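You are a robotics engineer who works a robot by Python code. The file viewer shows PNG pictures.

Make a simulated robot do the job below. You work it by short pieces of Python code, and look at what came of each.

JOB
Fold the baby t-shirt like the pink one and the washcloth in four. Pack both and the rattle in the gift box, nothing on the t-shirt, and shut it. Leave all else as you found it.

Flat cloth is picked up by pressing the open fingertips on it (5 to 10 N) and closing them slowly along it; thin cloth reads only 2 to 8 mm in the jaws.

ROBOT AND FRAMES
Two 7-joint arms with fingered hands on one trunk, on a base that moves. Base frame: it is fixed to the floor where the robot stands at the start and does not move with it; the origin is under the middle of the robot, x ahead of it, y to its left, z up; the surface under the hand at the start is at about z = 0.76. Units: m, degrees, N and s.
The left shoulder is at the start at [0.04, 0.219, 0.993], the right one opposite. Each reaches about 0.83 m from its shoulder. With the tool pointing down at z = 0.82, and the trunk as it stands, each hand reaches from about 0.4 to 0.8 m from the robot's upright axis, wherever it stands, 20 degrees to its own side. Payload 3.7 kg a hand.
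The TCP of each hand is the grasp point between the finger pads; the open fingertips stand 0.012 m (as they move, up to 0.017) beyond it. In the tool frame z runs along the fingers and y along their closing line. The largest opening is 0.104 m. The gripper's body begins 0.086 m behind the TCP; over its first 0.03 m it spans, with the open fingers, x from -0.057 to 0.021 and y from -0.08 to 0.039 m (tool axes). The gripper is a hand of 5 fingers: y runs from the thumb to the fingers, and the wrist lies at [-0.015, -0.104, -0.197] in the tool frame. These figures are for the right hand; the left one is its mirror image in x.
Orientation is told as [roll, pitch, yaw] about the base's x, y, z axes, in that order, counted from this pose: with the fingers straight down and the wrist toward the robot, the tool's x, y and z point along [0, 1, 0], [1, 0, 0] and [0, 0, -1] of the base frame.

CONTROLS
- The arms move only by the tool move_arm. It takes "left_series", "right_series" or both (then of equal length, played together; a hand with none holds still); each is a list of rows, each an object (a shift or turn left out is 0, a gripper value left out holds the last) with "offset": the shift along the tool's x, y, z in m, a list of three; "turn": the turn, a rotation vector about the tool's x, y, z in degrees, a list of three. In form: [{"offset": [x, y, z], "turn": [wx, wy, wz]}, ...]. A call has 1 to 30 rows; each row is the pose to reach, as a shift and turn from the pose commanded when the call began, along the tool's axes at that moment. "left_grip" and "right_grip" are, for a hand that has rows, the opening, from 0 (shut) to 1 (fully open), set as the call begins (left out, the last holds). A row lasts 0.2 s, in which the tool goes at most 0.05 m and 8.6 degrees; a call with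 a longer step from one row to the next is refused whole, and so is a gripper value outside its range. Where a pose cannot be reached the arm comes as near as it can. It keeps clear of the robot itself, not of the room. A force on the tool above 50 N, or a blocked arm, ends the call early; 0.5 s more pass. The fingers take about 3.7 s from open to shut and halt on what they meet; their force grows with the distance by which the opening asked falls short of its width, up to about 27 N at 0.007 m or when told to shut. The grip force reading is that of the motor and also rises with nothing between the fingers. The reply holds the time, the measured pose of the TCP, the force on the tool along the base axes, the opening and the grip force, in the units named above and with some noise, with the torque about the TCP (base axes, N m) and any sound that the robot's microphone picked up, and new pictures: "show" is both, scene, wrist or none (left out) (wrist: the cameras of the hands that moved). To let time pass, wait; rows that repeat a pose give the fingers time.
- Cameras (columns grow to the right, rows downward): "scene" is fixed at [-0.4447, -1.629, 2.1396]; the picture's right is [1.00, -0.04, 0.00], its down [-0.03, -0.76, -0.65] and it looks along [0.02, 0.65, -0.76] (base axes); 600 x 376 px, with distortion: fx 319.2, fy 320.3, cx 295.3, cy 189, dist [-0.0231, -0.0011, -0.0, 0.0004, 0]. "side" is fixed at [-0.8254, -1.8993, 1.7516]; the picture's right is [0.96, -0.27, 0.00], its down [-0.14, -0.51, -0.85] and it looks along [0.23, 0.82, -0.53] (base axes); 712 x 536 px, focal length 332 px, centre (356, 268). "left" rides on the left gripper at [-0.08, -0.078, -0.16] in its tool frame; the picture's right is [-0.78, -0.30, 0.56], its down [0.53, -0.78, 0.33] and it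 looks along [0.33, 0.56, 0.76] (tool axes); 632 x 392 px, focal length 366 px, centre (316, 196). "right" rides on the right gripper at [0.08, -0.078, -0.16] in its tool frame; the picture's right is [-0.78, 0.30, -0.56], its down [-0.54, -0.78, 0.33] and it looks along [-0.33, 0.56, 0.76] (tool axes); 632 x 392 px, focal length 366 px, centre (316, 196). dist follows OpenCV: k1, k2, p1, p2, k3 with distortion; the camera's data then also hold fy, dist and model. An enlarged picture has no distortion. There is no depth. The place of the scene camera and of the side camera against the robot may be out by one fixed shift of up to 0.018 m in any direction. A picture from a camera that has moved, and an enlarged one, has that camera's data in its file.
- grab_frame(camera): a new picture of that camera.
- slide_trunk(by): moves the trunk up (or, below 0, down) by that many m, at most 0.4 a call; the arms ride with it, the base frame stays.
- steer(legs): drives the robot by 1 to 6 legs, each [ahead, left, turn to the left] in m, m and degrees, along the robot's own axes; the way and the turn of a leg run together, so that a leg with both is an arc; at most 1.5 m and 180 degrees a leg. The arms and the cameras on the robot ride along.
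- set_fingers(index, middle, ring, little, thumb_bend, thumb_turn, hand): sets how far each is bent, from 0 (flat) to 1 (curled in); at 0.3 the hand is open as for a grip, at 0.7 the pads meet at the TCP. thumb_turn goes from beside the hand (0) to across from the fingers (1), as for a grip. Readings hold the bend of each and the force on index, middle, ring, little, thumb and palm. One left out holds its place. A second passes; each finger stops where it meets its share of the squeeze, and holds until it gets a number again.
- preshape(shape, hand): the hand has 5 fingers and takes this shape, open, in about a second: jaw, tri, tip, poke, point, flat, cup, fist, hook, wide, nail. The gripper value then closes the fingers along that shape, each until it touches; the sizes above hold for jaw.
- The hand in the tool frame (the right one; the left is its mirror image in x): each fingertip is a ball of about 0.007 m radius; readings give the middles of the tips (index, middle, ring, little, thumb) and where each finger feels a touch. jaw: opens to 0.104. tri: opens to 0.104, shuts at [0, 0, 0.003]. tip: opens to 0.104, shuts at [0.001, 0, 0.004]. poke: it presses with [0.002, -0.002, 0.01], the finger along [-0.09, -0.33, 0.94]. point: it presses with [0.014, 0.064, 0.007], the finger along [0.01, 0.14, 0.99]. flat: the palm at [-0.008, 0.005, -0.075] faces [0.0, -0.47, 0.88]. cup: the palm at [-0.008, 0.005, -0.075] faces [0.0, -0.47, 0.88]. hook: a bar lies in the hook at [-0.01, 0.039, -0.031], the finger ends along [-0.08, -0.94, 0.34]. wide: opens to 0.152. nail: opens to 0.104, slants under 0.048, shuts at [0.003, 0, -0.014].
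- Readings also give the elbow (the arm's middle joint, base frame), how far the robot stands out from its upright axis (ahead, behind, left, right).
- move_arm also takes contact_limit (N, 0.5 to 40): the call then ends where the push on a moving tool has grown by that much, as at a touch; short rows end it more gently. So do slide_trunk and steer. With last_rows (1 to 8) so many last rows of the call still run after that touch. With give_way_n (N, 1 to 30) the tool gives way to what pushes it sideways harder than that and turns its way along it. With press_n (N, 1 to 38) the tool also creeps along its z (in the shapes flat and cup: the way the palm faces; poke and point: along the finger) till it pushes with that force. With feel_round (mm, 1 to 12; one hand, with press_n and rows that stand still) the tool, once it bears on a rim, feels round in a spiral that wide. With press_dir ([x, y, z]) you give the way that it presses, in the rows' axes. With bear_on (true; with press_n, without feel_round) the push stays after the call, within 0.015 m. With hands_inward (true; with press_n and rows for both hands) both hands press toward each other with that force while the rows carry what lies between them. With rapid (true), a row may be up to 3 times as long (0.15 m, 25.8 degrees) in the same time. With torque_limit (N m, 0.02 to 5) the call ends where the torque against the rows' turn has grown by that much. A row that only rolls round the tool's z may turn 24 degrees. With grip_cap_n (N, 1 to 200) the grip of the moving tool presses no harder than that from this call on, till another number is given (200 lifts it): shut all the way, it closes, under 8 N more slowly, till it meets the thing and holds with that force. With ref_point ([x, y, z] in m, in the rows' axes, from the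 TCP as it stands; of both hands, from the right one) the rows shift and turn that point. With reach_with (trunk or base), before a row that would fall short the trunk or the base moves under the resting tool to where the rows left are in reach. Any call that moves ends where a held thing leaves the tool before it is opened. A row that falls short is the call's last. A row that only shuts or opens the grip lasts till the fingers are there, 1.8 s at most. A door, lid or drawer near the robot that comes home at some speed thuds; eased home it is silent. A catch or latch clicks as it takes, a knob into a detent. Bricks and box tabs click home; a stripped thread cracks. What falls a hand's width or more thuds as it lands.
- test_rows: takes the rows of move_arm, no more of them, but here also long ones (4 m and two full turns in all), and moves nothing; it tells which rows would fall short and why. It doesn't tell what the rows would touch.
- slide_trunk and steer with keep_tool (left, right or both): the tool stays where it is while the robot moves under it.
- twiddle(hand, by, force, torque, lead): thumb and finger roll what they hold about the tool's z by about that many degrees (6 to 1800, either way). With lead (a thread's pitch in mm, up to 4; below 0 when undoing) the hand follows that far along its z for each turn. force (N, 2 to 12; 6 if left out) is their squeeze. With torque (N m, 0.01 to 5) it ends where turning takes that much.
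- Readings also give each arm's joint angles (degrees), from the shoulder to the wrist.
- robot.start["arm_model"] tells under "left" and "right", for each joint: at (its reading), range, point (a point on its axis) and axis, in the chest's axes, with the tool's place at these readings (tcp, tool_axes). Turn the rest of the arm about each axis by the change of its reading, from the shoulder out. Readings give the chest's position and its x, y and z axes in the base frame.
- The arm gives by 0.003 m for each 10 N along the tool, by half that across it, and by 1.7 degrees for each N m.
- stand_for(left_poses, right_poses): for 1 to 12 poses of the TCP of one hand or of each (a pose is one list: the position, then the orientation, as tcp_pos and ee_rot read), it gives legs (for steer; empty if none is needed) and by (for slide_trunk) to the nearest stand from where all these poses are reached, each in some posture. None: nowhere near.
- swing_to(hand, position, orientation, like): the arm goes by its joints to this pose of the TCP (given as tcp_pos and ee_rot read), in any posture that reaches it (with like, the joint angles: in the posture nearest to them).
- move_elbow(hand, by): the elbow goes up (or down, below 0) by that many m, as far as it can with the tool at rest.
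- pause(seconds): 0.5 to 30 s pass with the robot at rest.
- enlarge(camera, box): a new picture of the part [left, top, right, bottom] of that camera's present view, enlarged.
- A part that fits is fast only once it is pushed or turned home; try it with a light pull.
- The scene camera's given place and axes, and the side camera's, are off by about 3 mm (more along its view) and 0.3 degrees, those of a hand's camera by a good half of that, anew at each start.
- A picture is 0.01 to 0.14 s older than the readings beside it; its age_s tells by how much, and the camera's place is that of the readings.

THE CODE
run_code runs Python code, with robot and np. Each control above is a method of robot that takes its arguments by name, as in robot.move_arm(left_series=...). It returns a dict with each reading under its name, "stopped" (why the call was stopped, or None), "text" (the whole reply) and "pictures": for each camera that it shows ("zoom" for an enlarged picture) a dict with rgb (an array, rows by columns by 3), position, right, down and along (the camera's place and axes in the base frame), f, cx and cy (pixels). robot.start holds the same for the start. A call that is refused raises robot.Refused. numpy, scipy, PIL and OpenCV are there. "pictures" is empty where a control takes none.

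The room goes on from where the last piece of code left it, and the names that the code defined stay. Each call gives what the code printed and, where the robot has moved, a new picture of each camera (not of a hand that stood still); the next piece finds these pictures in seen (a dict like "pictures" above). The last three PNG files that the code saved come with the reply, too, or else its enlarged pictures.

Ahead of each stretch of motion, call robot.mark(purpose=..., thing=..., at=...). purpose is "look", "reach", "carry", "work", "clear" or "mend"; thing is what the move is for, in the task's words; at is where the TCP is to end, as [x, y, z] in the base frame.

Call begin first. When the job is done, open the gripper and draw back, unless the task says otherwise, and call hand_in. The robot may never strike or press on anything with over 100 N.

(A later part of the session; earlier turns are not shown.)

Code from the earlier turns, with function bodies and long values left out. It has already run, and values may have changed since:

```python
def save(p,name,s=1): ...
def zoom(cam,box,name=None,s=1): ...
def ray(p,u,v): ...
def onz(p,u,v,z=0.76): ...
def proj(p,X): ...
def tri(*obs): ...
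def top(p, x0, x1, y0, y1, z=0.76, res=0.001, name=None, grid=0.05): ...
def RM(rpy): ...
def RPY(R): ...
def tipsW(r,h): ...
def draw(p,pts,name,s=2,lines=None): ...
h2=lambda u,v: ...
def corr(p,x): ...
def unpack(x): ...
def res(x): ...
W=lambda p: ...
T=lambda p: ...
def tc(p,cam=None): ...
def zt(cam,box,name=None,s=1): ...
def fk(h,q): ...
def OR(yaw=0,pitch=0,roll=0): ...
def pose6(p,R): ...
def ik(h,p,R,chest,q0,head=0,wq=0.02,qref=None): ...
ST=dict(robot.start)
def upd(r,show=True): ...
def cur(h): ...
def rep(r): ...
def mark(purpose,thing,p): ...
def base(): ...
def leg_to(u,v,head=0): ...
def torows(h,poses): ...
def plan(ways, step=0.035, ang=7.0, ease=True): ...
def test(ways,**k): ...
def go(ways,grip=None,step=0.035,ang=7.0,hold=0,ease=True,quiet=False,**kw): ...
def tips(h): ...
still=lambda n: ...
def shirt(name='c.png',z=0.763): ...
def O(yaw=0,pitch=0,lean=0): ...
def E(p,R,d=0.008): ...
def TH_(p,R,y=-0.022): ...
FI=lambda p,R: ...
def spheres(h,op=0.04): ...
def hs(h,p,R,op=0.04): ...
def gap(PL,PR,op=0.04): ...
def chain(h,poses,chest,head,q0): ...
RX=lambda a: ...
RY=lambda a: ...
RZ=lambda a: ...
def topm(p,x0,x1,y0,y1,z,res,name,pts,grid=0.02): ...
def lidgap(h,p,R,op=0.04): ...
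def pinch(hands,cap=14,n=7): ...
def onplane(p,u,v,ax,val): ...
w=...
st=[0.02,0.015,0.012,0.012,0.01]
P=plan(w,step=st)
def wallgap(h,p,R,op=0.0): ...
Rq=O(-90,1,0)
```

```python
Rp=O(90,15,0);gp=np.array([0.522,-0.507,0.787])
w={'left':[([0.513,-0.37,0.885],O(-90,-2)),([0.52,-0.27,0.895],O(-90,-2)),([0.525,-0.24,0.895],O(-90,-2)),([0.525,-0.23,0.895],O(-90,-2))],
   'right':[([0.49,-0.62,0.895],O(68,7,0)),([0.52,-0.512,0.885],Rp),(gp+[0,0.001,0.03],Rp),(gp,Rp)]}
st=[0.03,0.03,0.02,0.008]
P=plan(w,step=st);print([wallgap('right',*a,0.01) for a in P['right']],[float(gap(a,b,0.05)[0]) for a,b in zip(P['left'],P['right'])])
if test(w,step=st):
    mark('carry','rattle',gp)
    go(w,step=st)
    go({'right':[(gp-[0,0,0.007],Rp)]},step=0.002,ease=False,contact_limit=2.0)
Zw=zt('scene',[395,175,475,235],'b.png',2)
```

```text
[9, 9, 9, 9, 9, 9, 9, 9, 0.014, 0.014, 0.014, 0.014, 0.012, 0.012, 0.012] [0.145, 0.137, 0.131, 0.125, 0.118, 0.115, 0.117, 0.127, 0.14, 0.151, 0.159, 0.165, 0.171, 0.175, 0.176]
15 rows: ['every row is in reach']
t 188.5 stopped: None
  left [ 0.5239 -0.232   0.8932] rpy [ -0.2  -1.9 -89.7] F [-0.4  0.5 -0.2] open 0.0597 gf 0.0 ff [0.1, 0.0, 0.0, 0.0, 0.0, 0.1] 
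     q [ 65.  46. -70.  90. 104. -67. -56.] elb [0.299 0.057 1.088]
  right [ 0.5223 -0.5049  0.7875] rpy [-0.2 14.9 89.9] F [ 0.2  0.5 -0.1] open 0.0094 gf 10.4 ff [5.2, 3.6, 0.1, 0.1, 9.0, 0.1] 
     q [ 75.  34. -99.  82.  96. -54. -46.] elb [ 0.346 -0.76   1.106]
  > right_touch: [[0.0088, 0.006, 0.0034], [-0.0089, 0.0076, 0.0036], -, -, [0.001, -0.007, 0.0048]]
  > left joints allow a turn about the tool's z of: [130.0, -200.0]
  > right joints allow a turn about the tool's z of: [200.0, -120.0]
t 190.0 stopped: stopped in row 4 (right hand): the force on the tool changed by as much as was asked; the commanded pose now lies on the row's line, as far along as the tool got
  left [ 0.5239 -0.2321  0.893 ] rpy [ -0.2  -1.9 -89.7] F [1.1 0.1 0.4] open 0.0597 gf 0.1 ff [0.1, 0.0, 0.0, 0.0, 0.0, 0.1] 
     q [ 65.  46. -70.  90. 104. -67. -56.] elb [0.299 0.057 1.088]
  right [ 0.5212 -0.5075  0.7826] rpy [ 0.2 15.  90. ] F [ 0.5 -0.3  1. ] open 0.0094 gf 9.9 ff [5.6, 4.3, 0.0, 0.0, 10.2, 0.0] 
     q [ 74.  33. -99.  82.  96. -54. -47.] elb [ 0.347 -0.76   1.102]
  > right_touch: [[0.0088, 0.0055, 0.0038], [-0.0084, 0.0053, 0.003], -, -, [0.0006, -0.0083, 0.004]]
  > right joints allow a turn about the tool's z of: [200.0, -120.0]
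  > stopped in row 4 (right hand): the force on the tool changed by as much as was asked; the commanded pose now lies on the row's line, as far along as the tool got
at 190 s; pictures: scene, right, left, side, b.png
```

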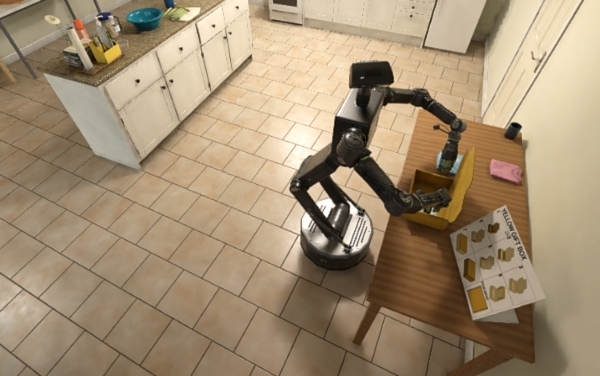

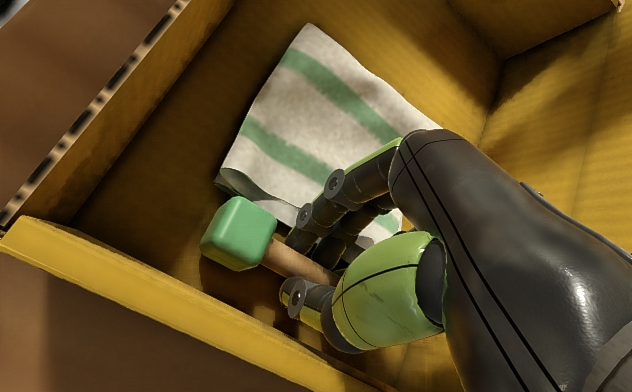

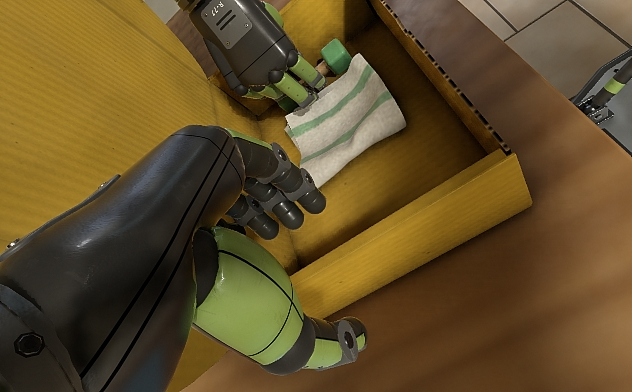

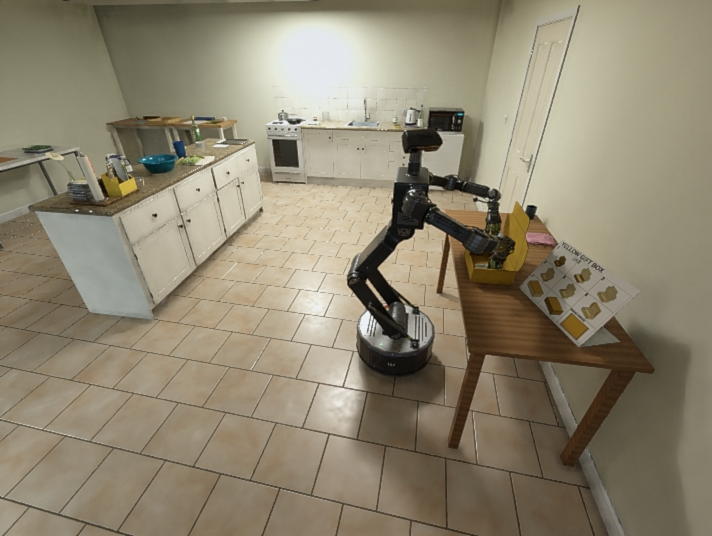

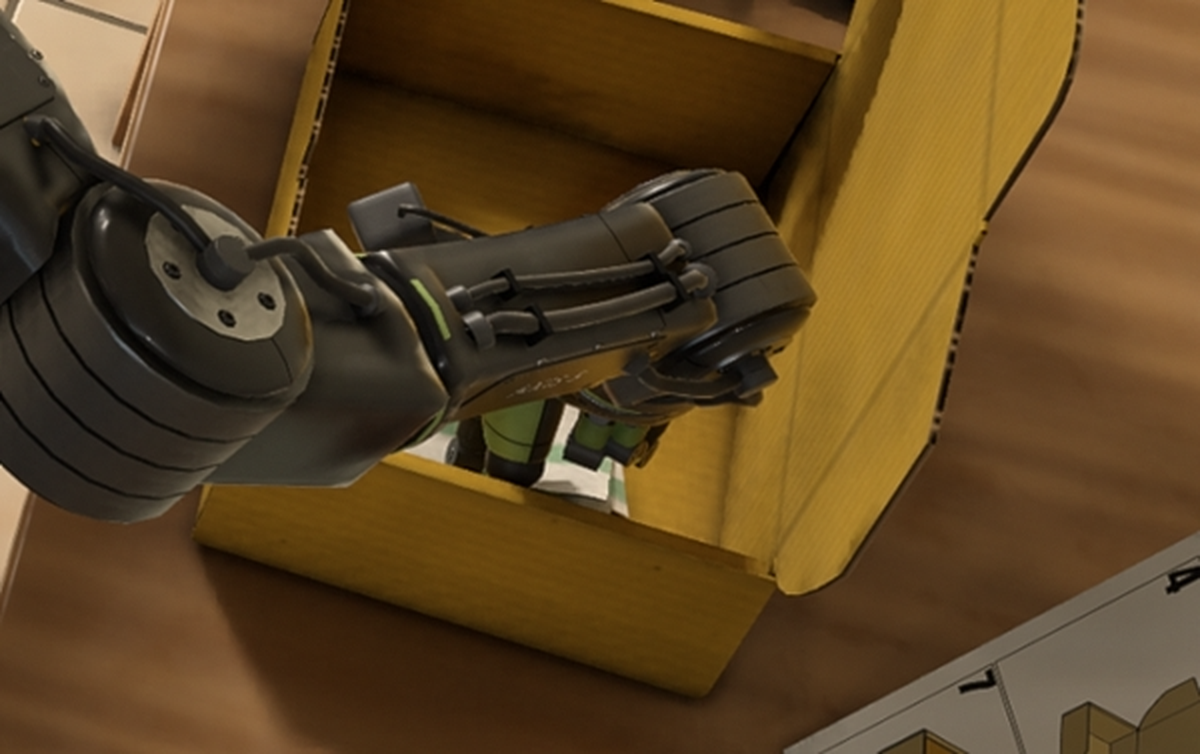

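```python
mark('clear','rattle',[0.45,-0.68,0.90])
upd(robot.move_arm(right_series=still(1),right_grip=0.24),False)
pr,Rr_=cur('right')
w={'right':[(pr+[0,0.002,0.03],Rr_),([0.515,-0.515,0.885],O(88,12)),([0.45,-0.68,0.90],O(60,0))]}
if test(w,step=[0.012,0.025,0.035]):
    go(w,step=[0.012,0.025,0.035],quiet=True)
    Lb=zt('left',[250,0,480,200],'a.png',2)
    mark('reach','baby t-shirt',[0.60,0.005,0.775])
    upd(robot.steer(legs=[leg_to(0.05,-0.15,0),[0.04,0,0]]));print(base())
Zs=zt('scene',[410,120,500,180],'b.png',2)
top(tc(robot.grab_frame(camera='left')['pictures']['left']),0.48,0.74,-0.2,0.12,z=0.78,res=0.0004,name='c.png',grid=0.02);
```

```text
12 rows: ['every row is in reach']
t 197.7 stopped: None
  left [0.5658 0.0078 0.8939] rpy [ -0.2  -1.9 -88.6] F [ 0.3  0.1 -0.2] open 0.0597 gf 0.1 ff [0.0, 0.0, 0.0, 0.0, 0.0, 0.0] 
     q [ 65.  46. -70.  89. 104. -67. -56.] elb [0.335 0.292 1.09 ]
  right [ 0.4979 -0.4422  0.9   ] rpy [ 0.2 -0.1 61.1] F [-0.3  0.5  0.2] open 0.0266 gf 0.1 ff [0.0, 0.1, 0.0, 0.0, 0.0, 0.0] 
     q [ 75.  80. -89. 110. 106. -47. -41.] elb [ 0.204 -0.673  1.164]
(array([ 0.0913, -0.1473,  1.1835]), 0.3999999999999986)
at 198 s; pictures: scene, right, left, side, a.png, b.png, c.png
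```

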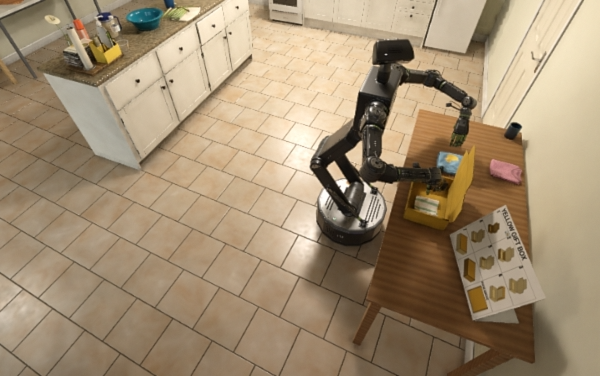

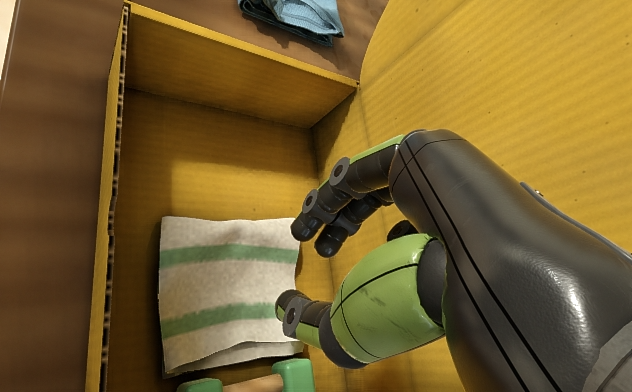

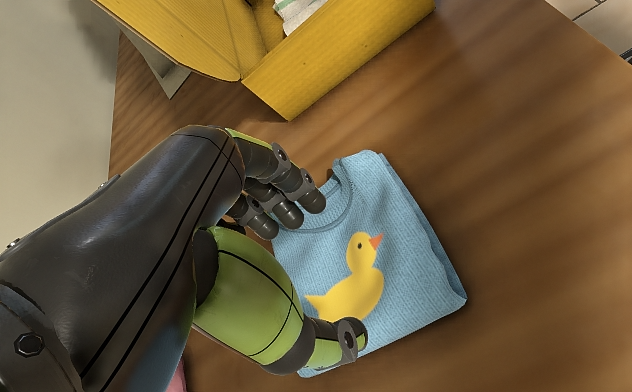

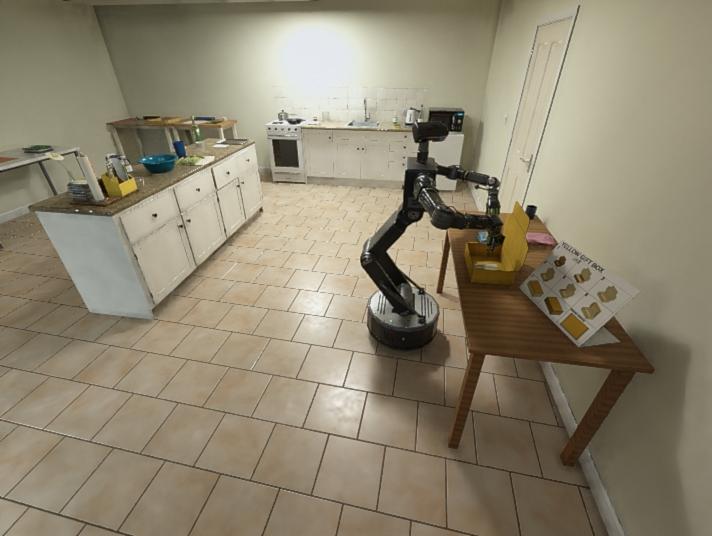

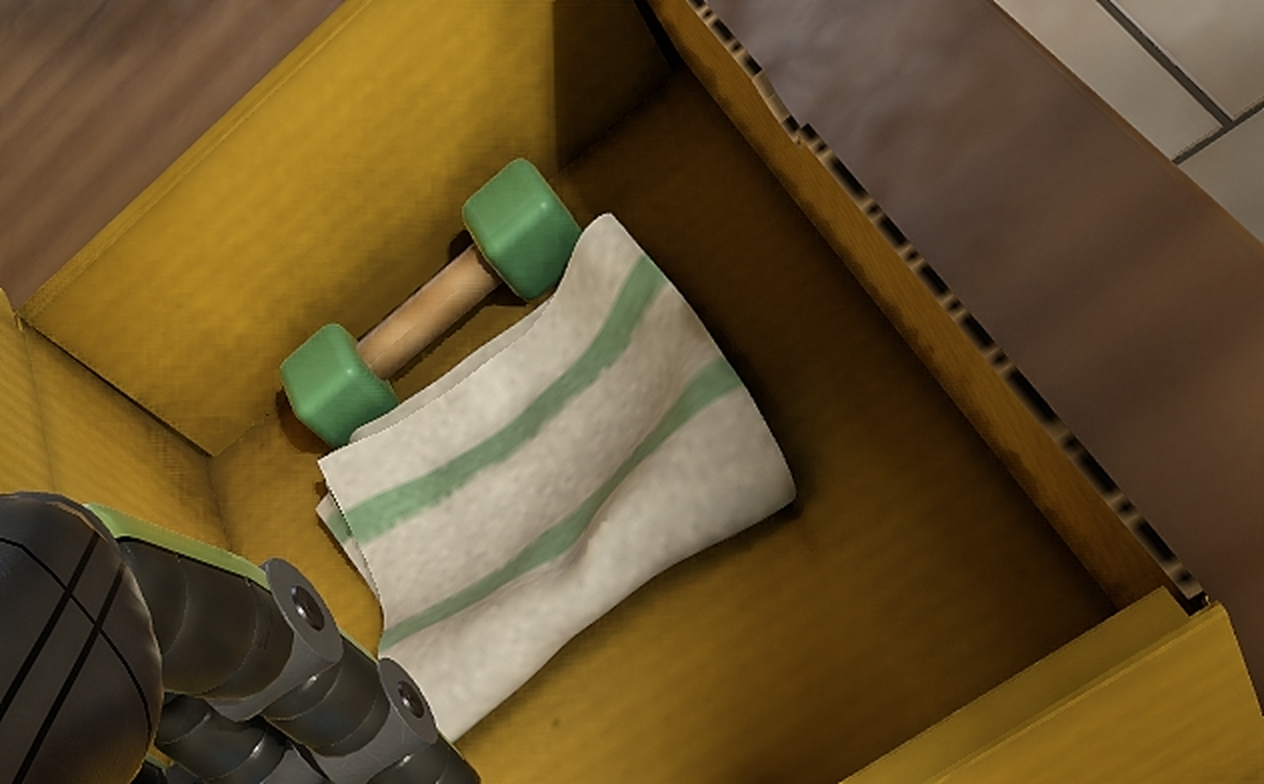

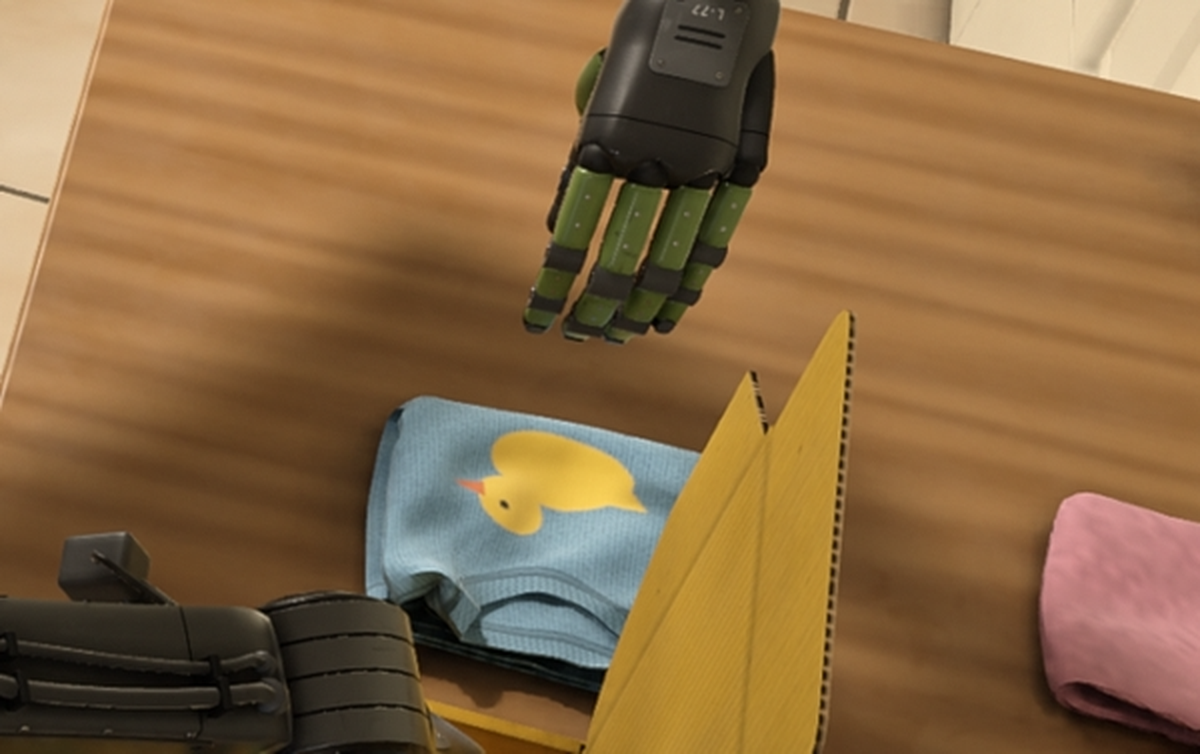

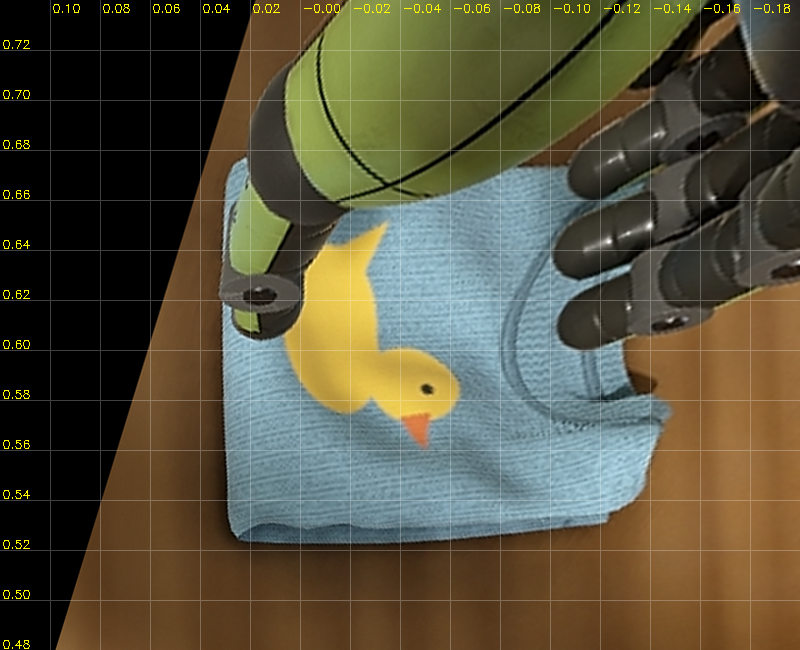

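```python
RL0=O(-90,-4,0);gL=np.array([0.597,0.0075,0.779])
w={'left':[(gL+[-0.004,0,0.055],RL0),(gL,RL0)]}
if test(w,step=[0.025,0.009]):
    go(w,step=[0.025,0.009],grip=0.48,quiet=True)
    pinch(['left'],cap=18,n=8)
    a=zoom('left',[200,20,600,392],'a.png',2)
    Zs=zt('scene',[410,120,500,180],'b.png',2)
```

```text
10 rows: ['every row is in reach']
left press [0.5952 0.0072 0.7755] [-2.3, 1.4, 7.6] [0.1, 0.0, 0.0, 0.1, 0.1, 0.0]
t 204.8 stopped: None
  left [0.5949 0.0073 0.7766] rpy [  0.2  -4.4 -90. ] F [ 0.9 -0.   7.5] open 0.0057 gf 17.7 ff [0.0, 0.0, 0.0, 0.0, 0.0, 0.1] 
     q [ 55.  35. -70.  66. 106. -63. -77.] elb [0.349 0.244 1.033]
  right [ 0.4966 -0.4433  0.9011] rpy [ 0.2  0.  61.2] F [-0.5  0.3 -0.3] open 0.0266 gf 0.0 ff [0.0, 0.0, 0.0, 0.0, 0.1, 0.1] 
     q [ 75.  80. -89. 110. 106. -47. -41.] elb [ 0.204 -0.674  1.164]
  > left_mean force: [-0.09, -0.17, 8.05]
  > right_mean force: [0.17, 0.2, 0.06]
  > left joints allow a turn about the tool's z of: [70.0, -240.0]
[[ 0.5896 -0.0084  0.7742]
 [ 0.6075 -0.0062  0.7739]
 [ 0.6229 -0.0016  0.7774]
 [ 0.6373 -0.0034  0.79  ]
 [ 0.5953  0.0125  0.7734]]
at 205 s; pictures: scene, left, side, a.png, b.png
```

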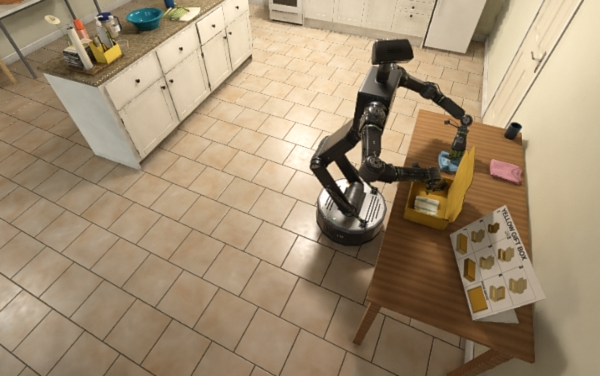

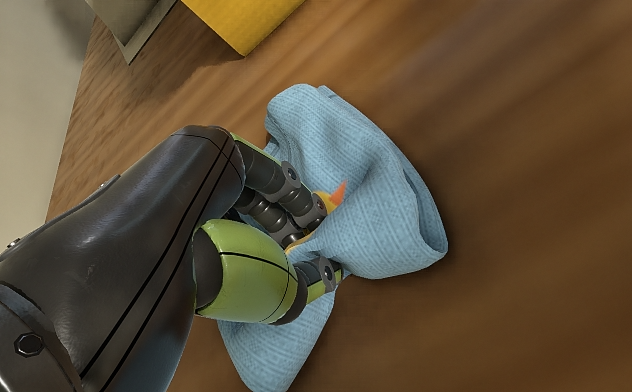

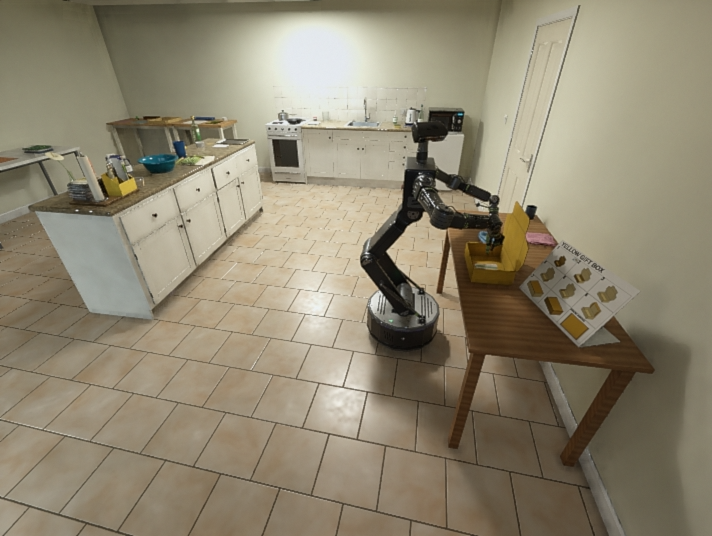

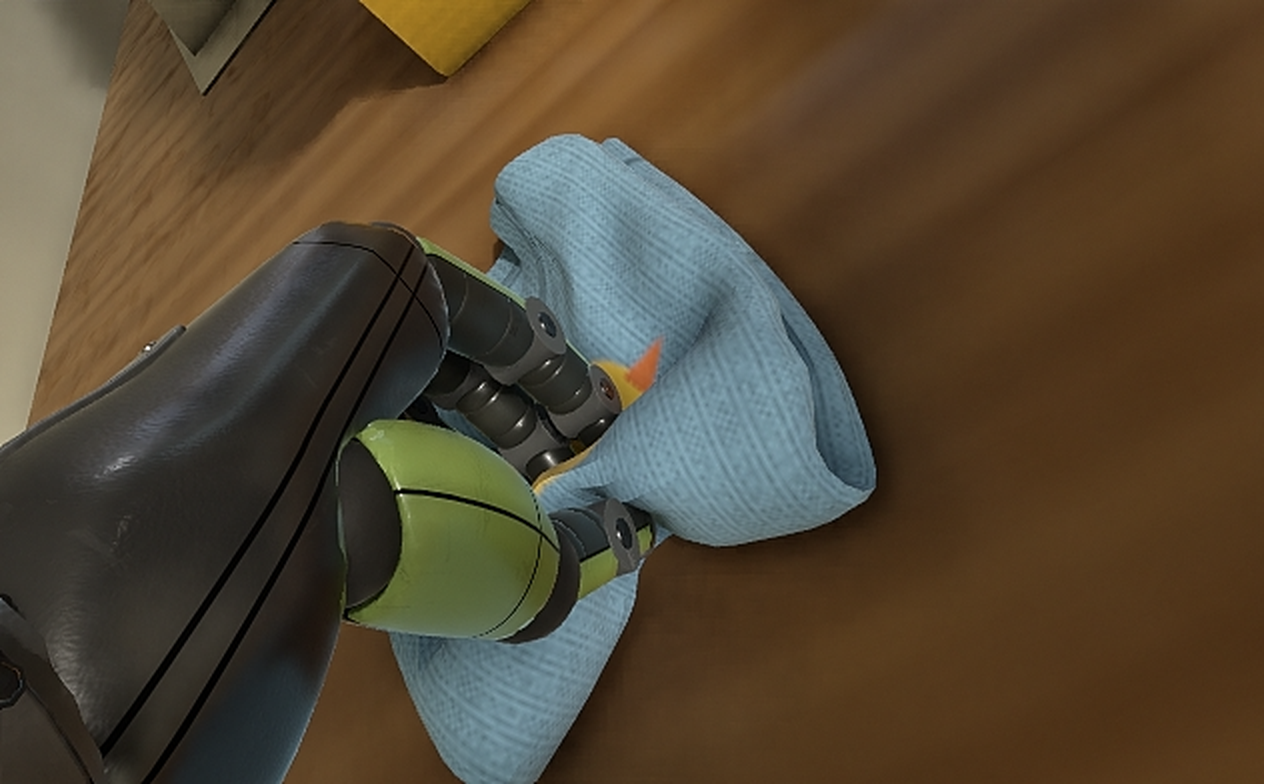

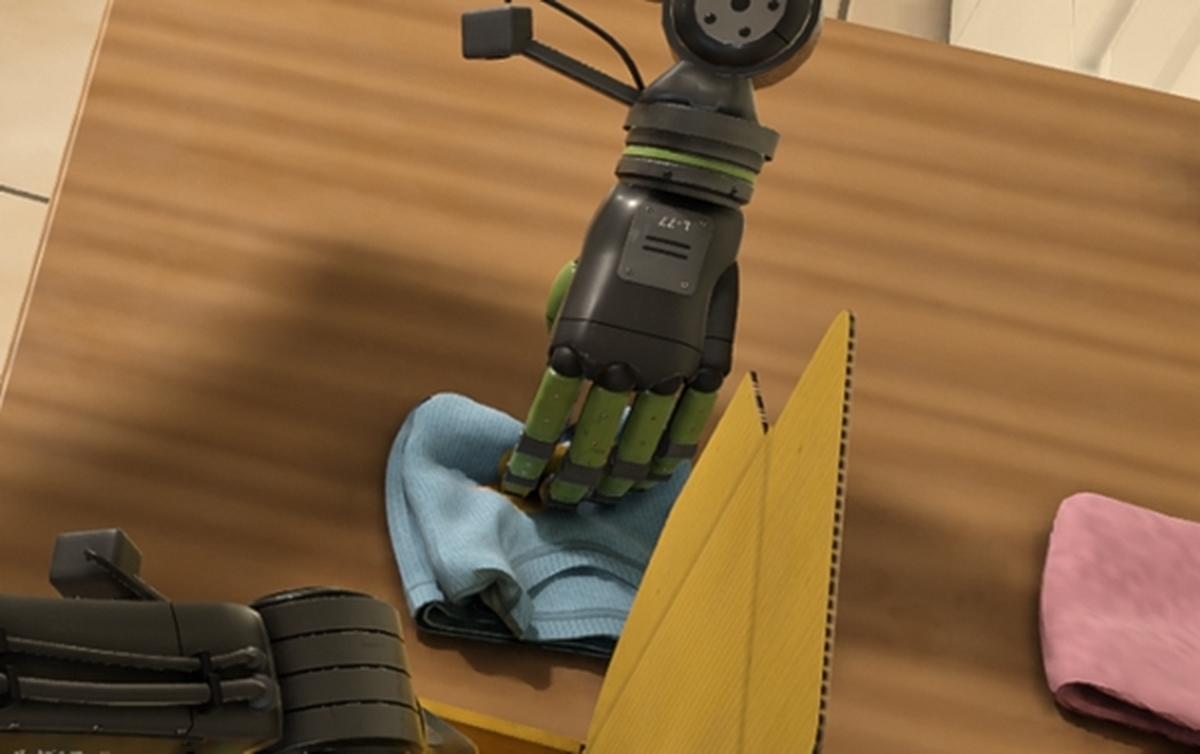

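```python
mark('carry','baby t-shirt',[0.528,-0.34,0.79])
w={'left':[([0.595,0.003,0.805],O(-90,-7)),([0.593,-0.035,0.88],O(-90,-14)),([0.575,-0.06,0.94],O(-90,-18)),([0.528,-0.09,1.0],O(-90,-20))]}
st=[0.01,0.016,0.02,0.022]
if test(w,step=st):
    go(w,step=st)
Zs=zt('scene',[400,95,510,175],'b.png',2)
Zs2=zt('side',[455,175,535,245],'c.png',2)
a=zoom('left',[200,100,600,392],'a.png',2)
```

```text
17 rows: ['every row is in reach']
t 209.4 stopped: None
  left [ 0.5295 -0.0914  0.9978] rpy [ -0.4 -19.7 -90.2] F [ 0.7  0.4 -1.1] open 0.0051 gf 18.0 ff [0.0, 0.0, 0.1, 0.1, 0.0, 0.0] 
     q [ 65.  44. -62. 101. 113. -60. -47.] elb [0.345 0.281 1.09 ]
  right [ 0.4968 -0.4431  0.9011] rpy [ 0.2  0.  61.2] F [ 0.5 -0.3 -0.4] open 0.0266 gf 0.1 ff [0.0, 0.1, 0.0, 0.0, 0.1, 0.0] 
     q [ 75.  80. -89. 110. 106. -47. -41.] elb [ 0.204 -0.672  1.163]
  > left joints allow a turn about the tool's z of: [140.0, -190.0]
at 210 s; pictures: scene, left, side, b.png, c.png, a.png
```

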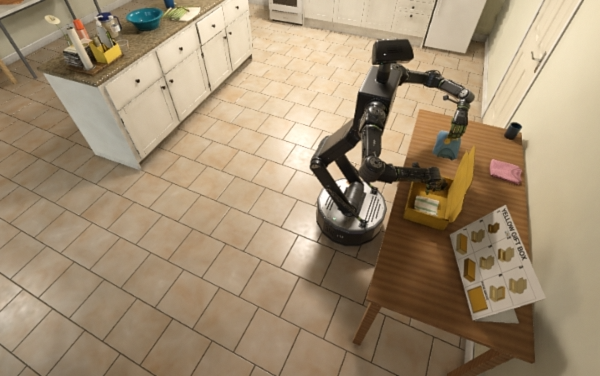

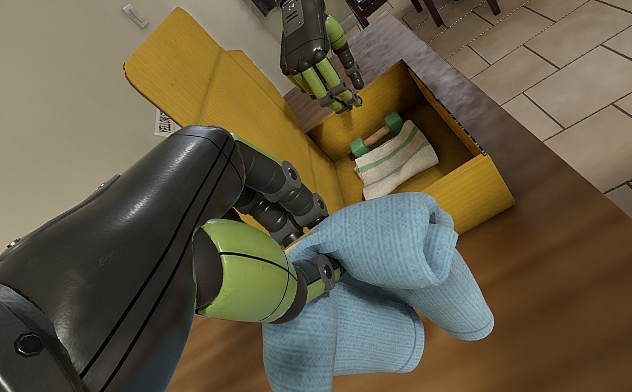

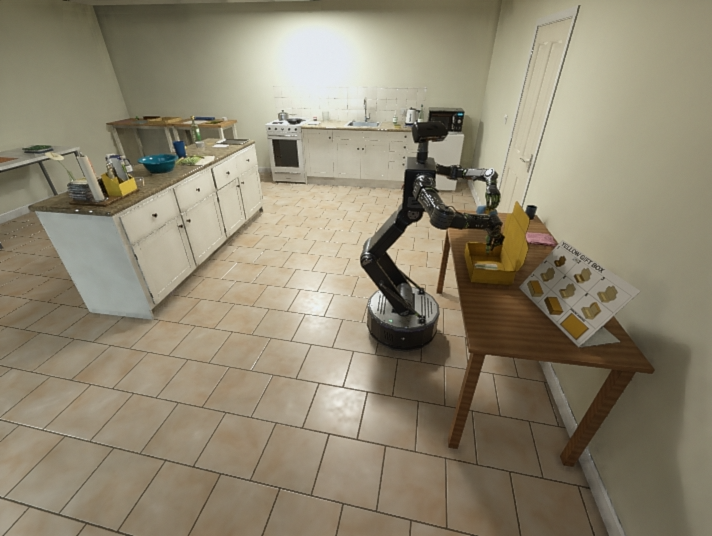

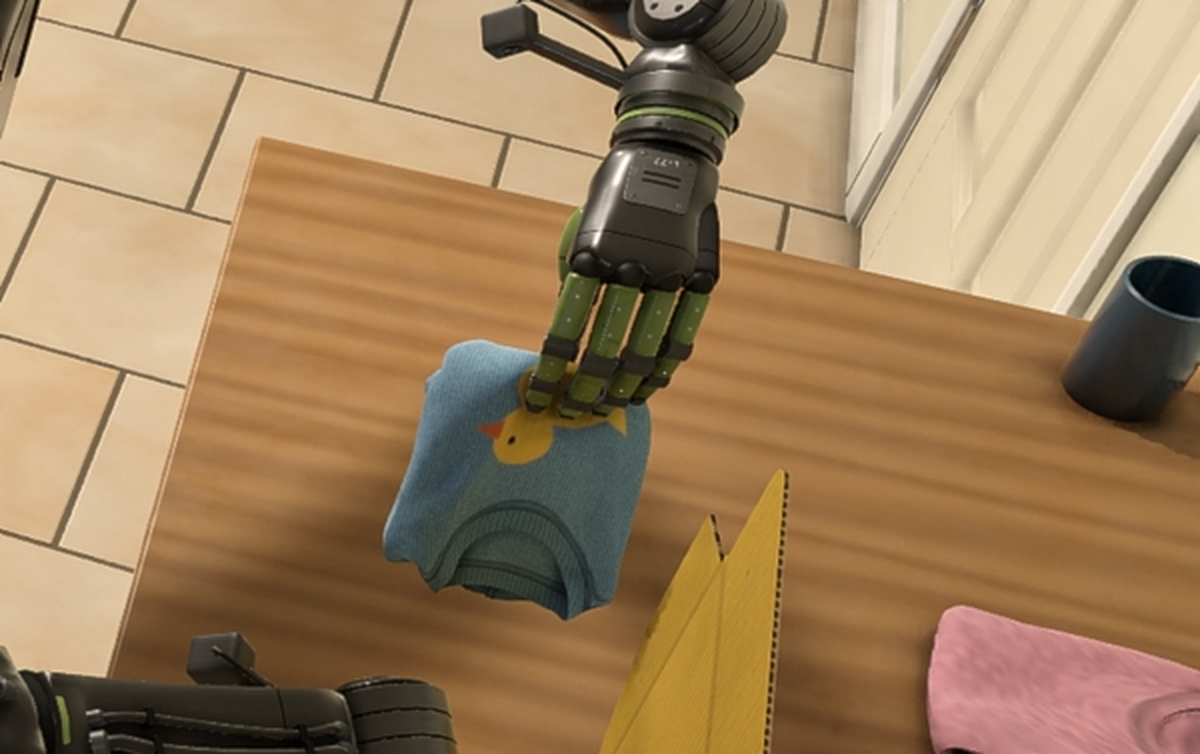

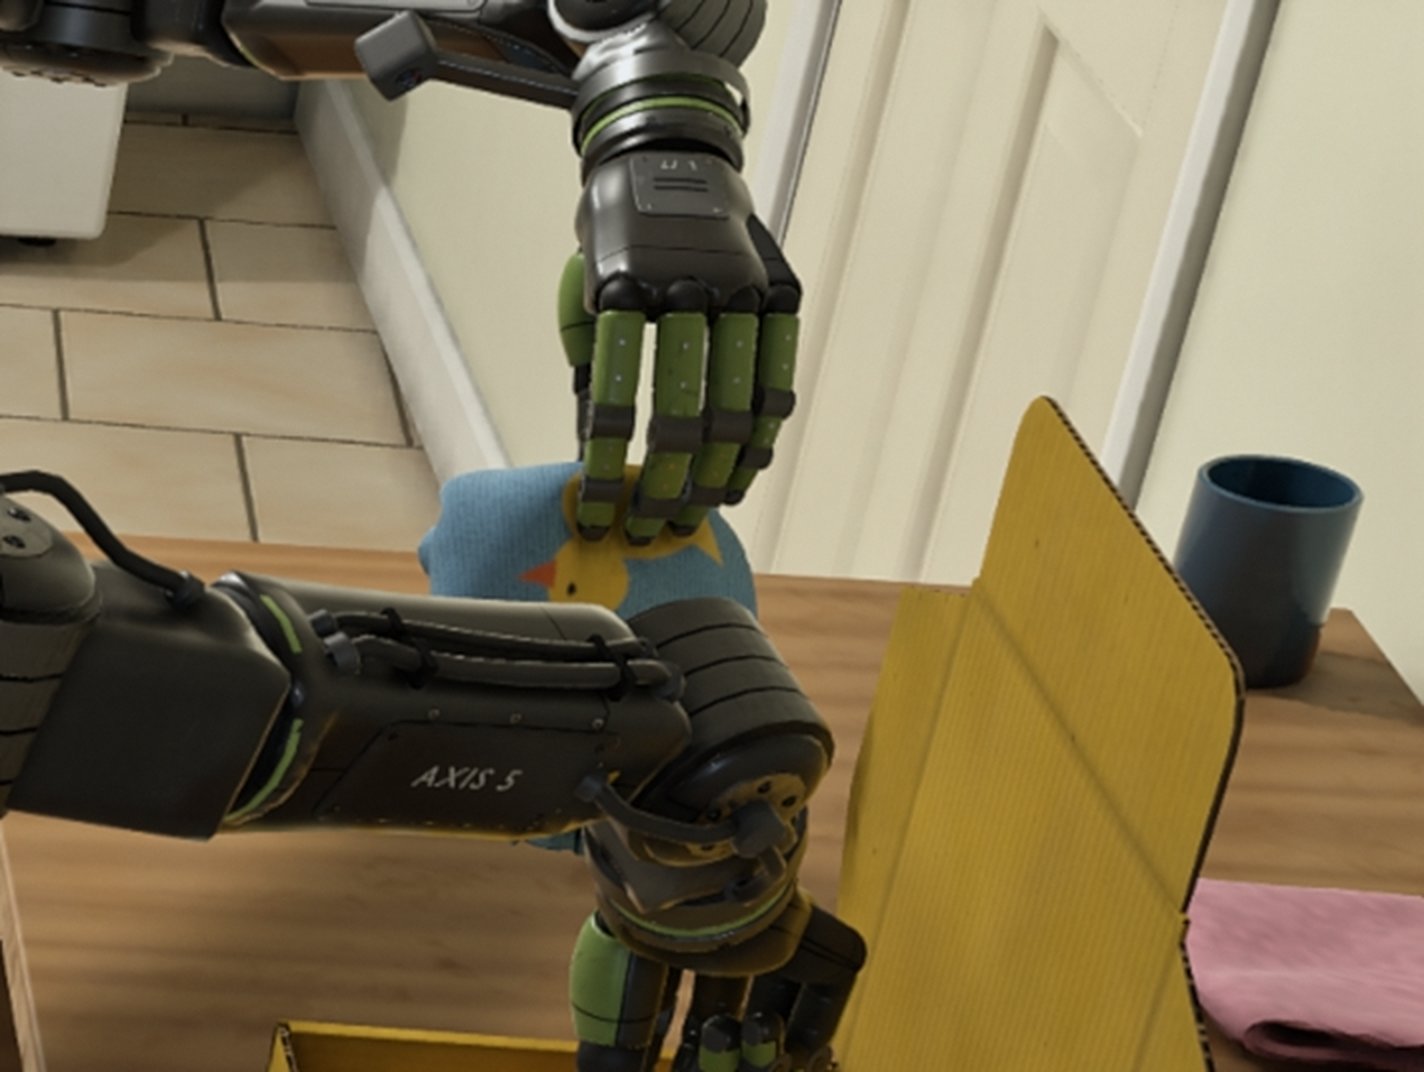

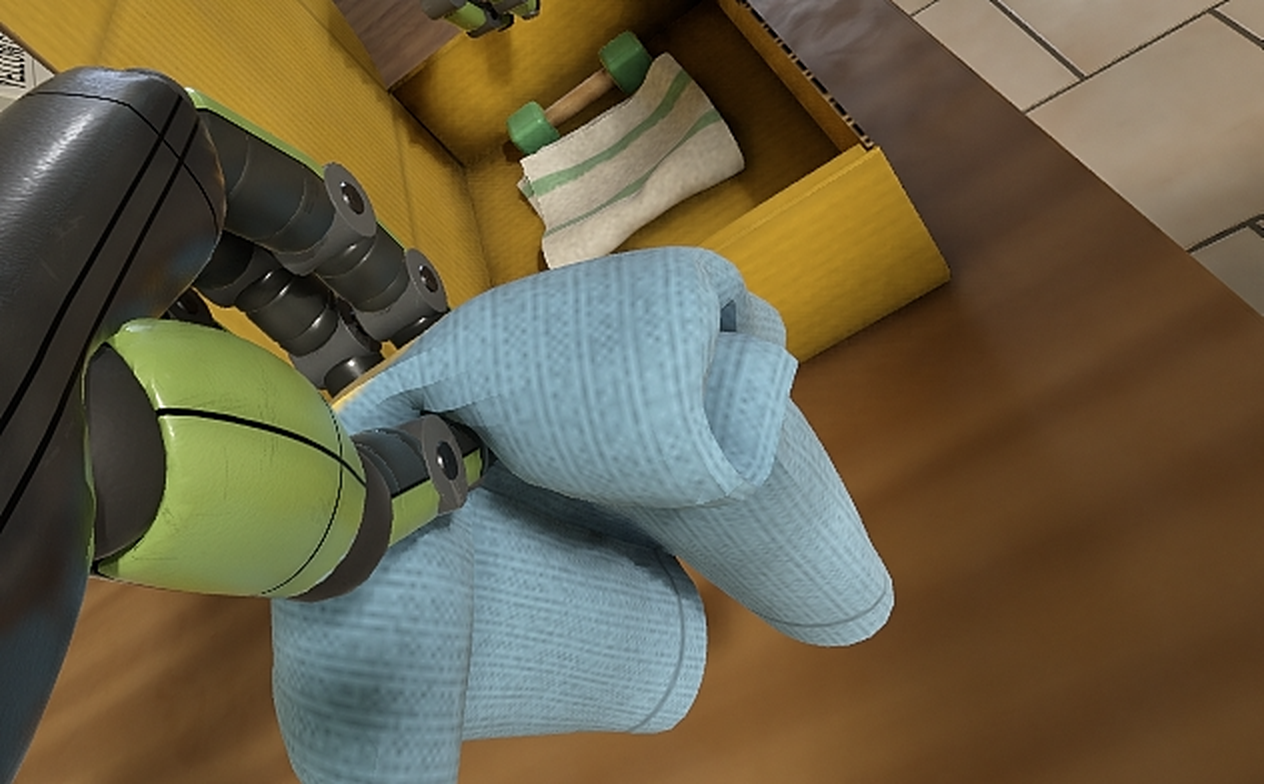

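```python
La=tc(a);pin=cur('left')[0]+cur('left')[1][:,2]*0.008
def atdist(p,u,v,c,r):
    o,d=ray(p,u,v);b=(o-c)@d;q=b*b-((o-c)@(o-c)-r*r);return o+d*(-b+np.sqrt(q))
for uv,r in(((890,600),.135),((830,645),.125),((690,715),.125),((675,555),.115)): print(atdist(La,*h2(*uv),pin,r)-cur('left')[0])
c_,hd=base()
upd(robot.steer(legs=[leg_to(c_[0]-0.006,-0.42,0)]));print(base())
Zs=zt('scene',[390,135,500,205],'b.png',2)
Zs2=zt('side',[455,195,545,275],'c.png',2)
```

```text
[-0.0458 -0.0041 -0.1345]
[-0.0282  0.0027 -0.1292]
[ 0.0141  0.0035 -0.1316]
[-0.001  -0.0326 -0.1186]
t 212.8 stopped: None
  left [ 0.5241 -0.3704  0.9954] rpy [ -0.3 -19.7 -90.8] F [-0.4  0.1 -1.4] open 0.0051 gf 18.1 ff [0.1, 0.1, 0.0, 0.1, 0.0, 0.0] 
     q [ 65.  44. -62. 101. 113. -60. -47.] elb [0.344 0.005 1.091]
  right [ 0.4878 -0.7224  0.9005] rpy [ 0.1 -0.2 60.5] F [ 0.1 -0.5  0.2] open 0.0266 gf 0.0 ff [0.1, 0.0, 0.0, 0.0, 0.0, 0.1] 
     q [ 75.  80. -89. 110. 106. -47. -41.] elb [ 0.194 -0.948  1.164]
(array([ 0.0835, -0.4234,  1.1817]), -0.10000000000000142)
at 214 s; pictures: scene, right, left, side, b.png, c.png
```

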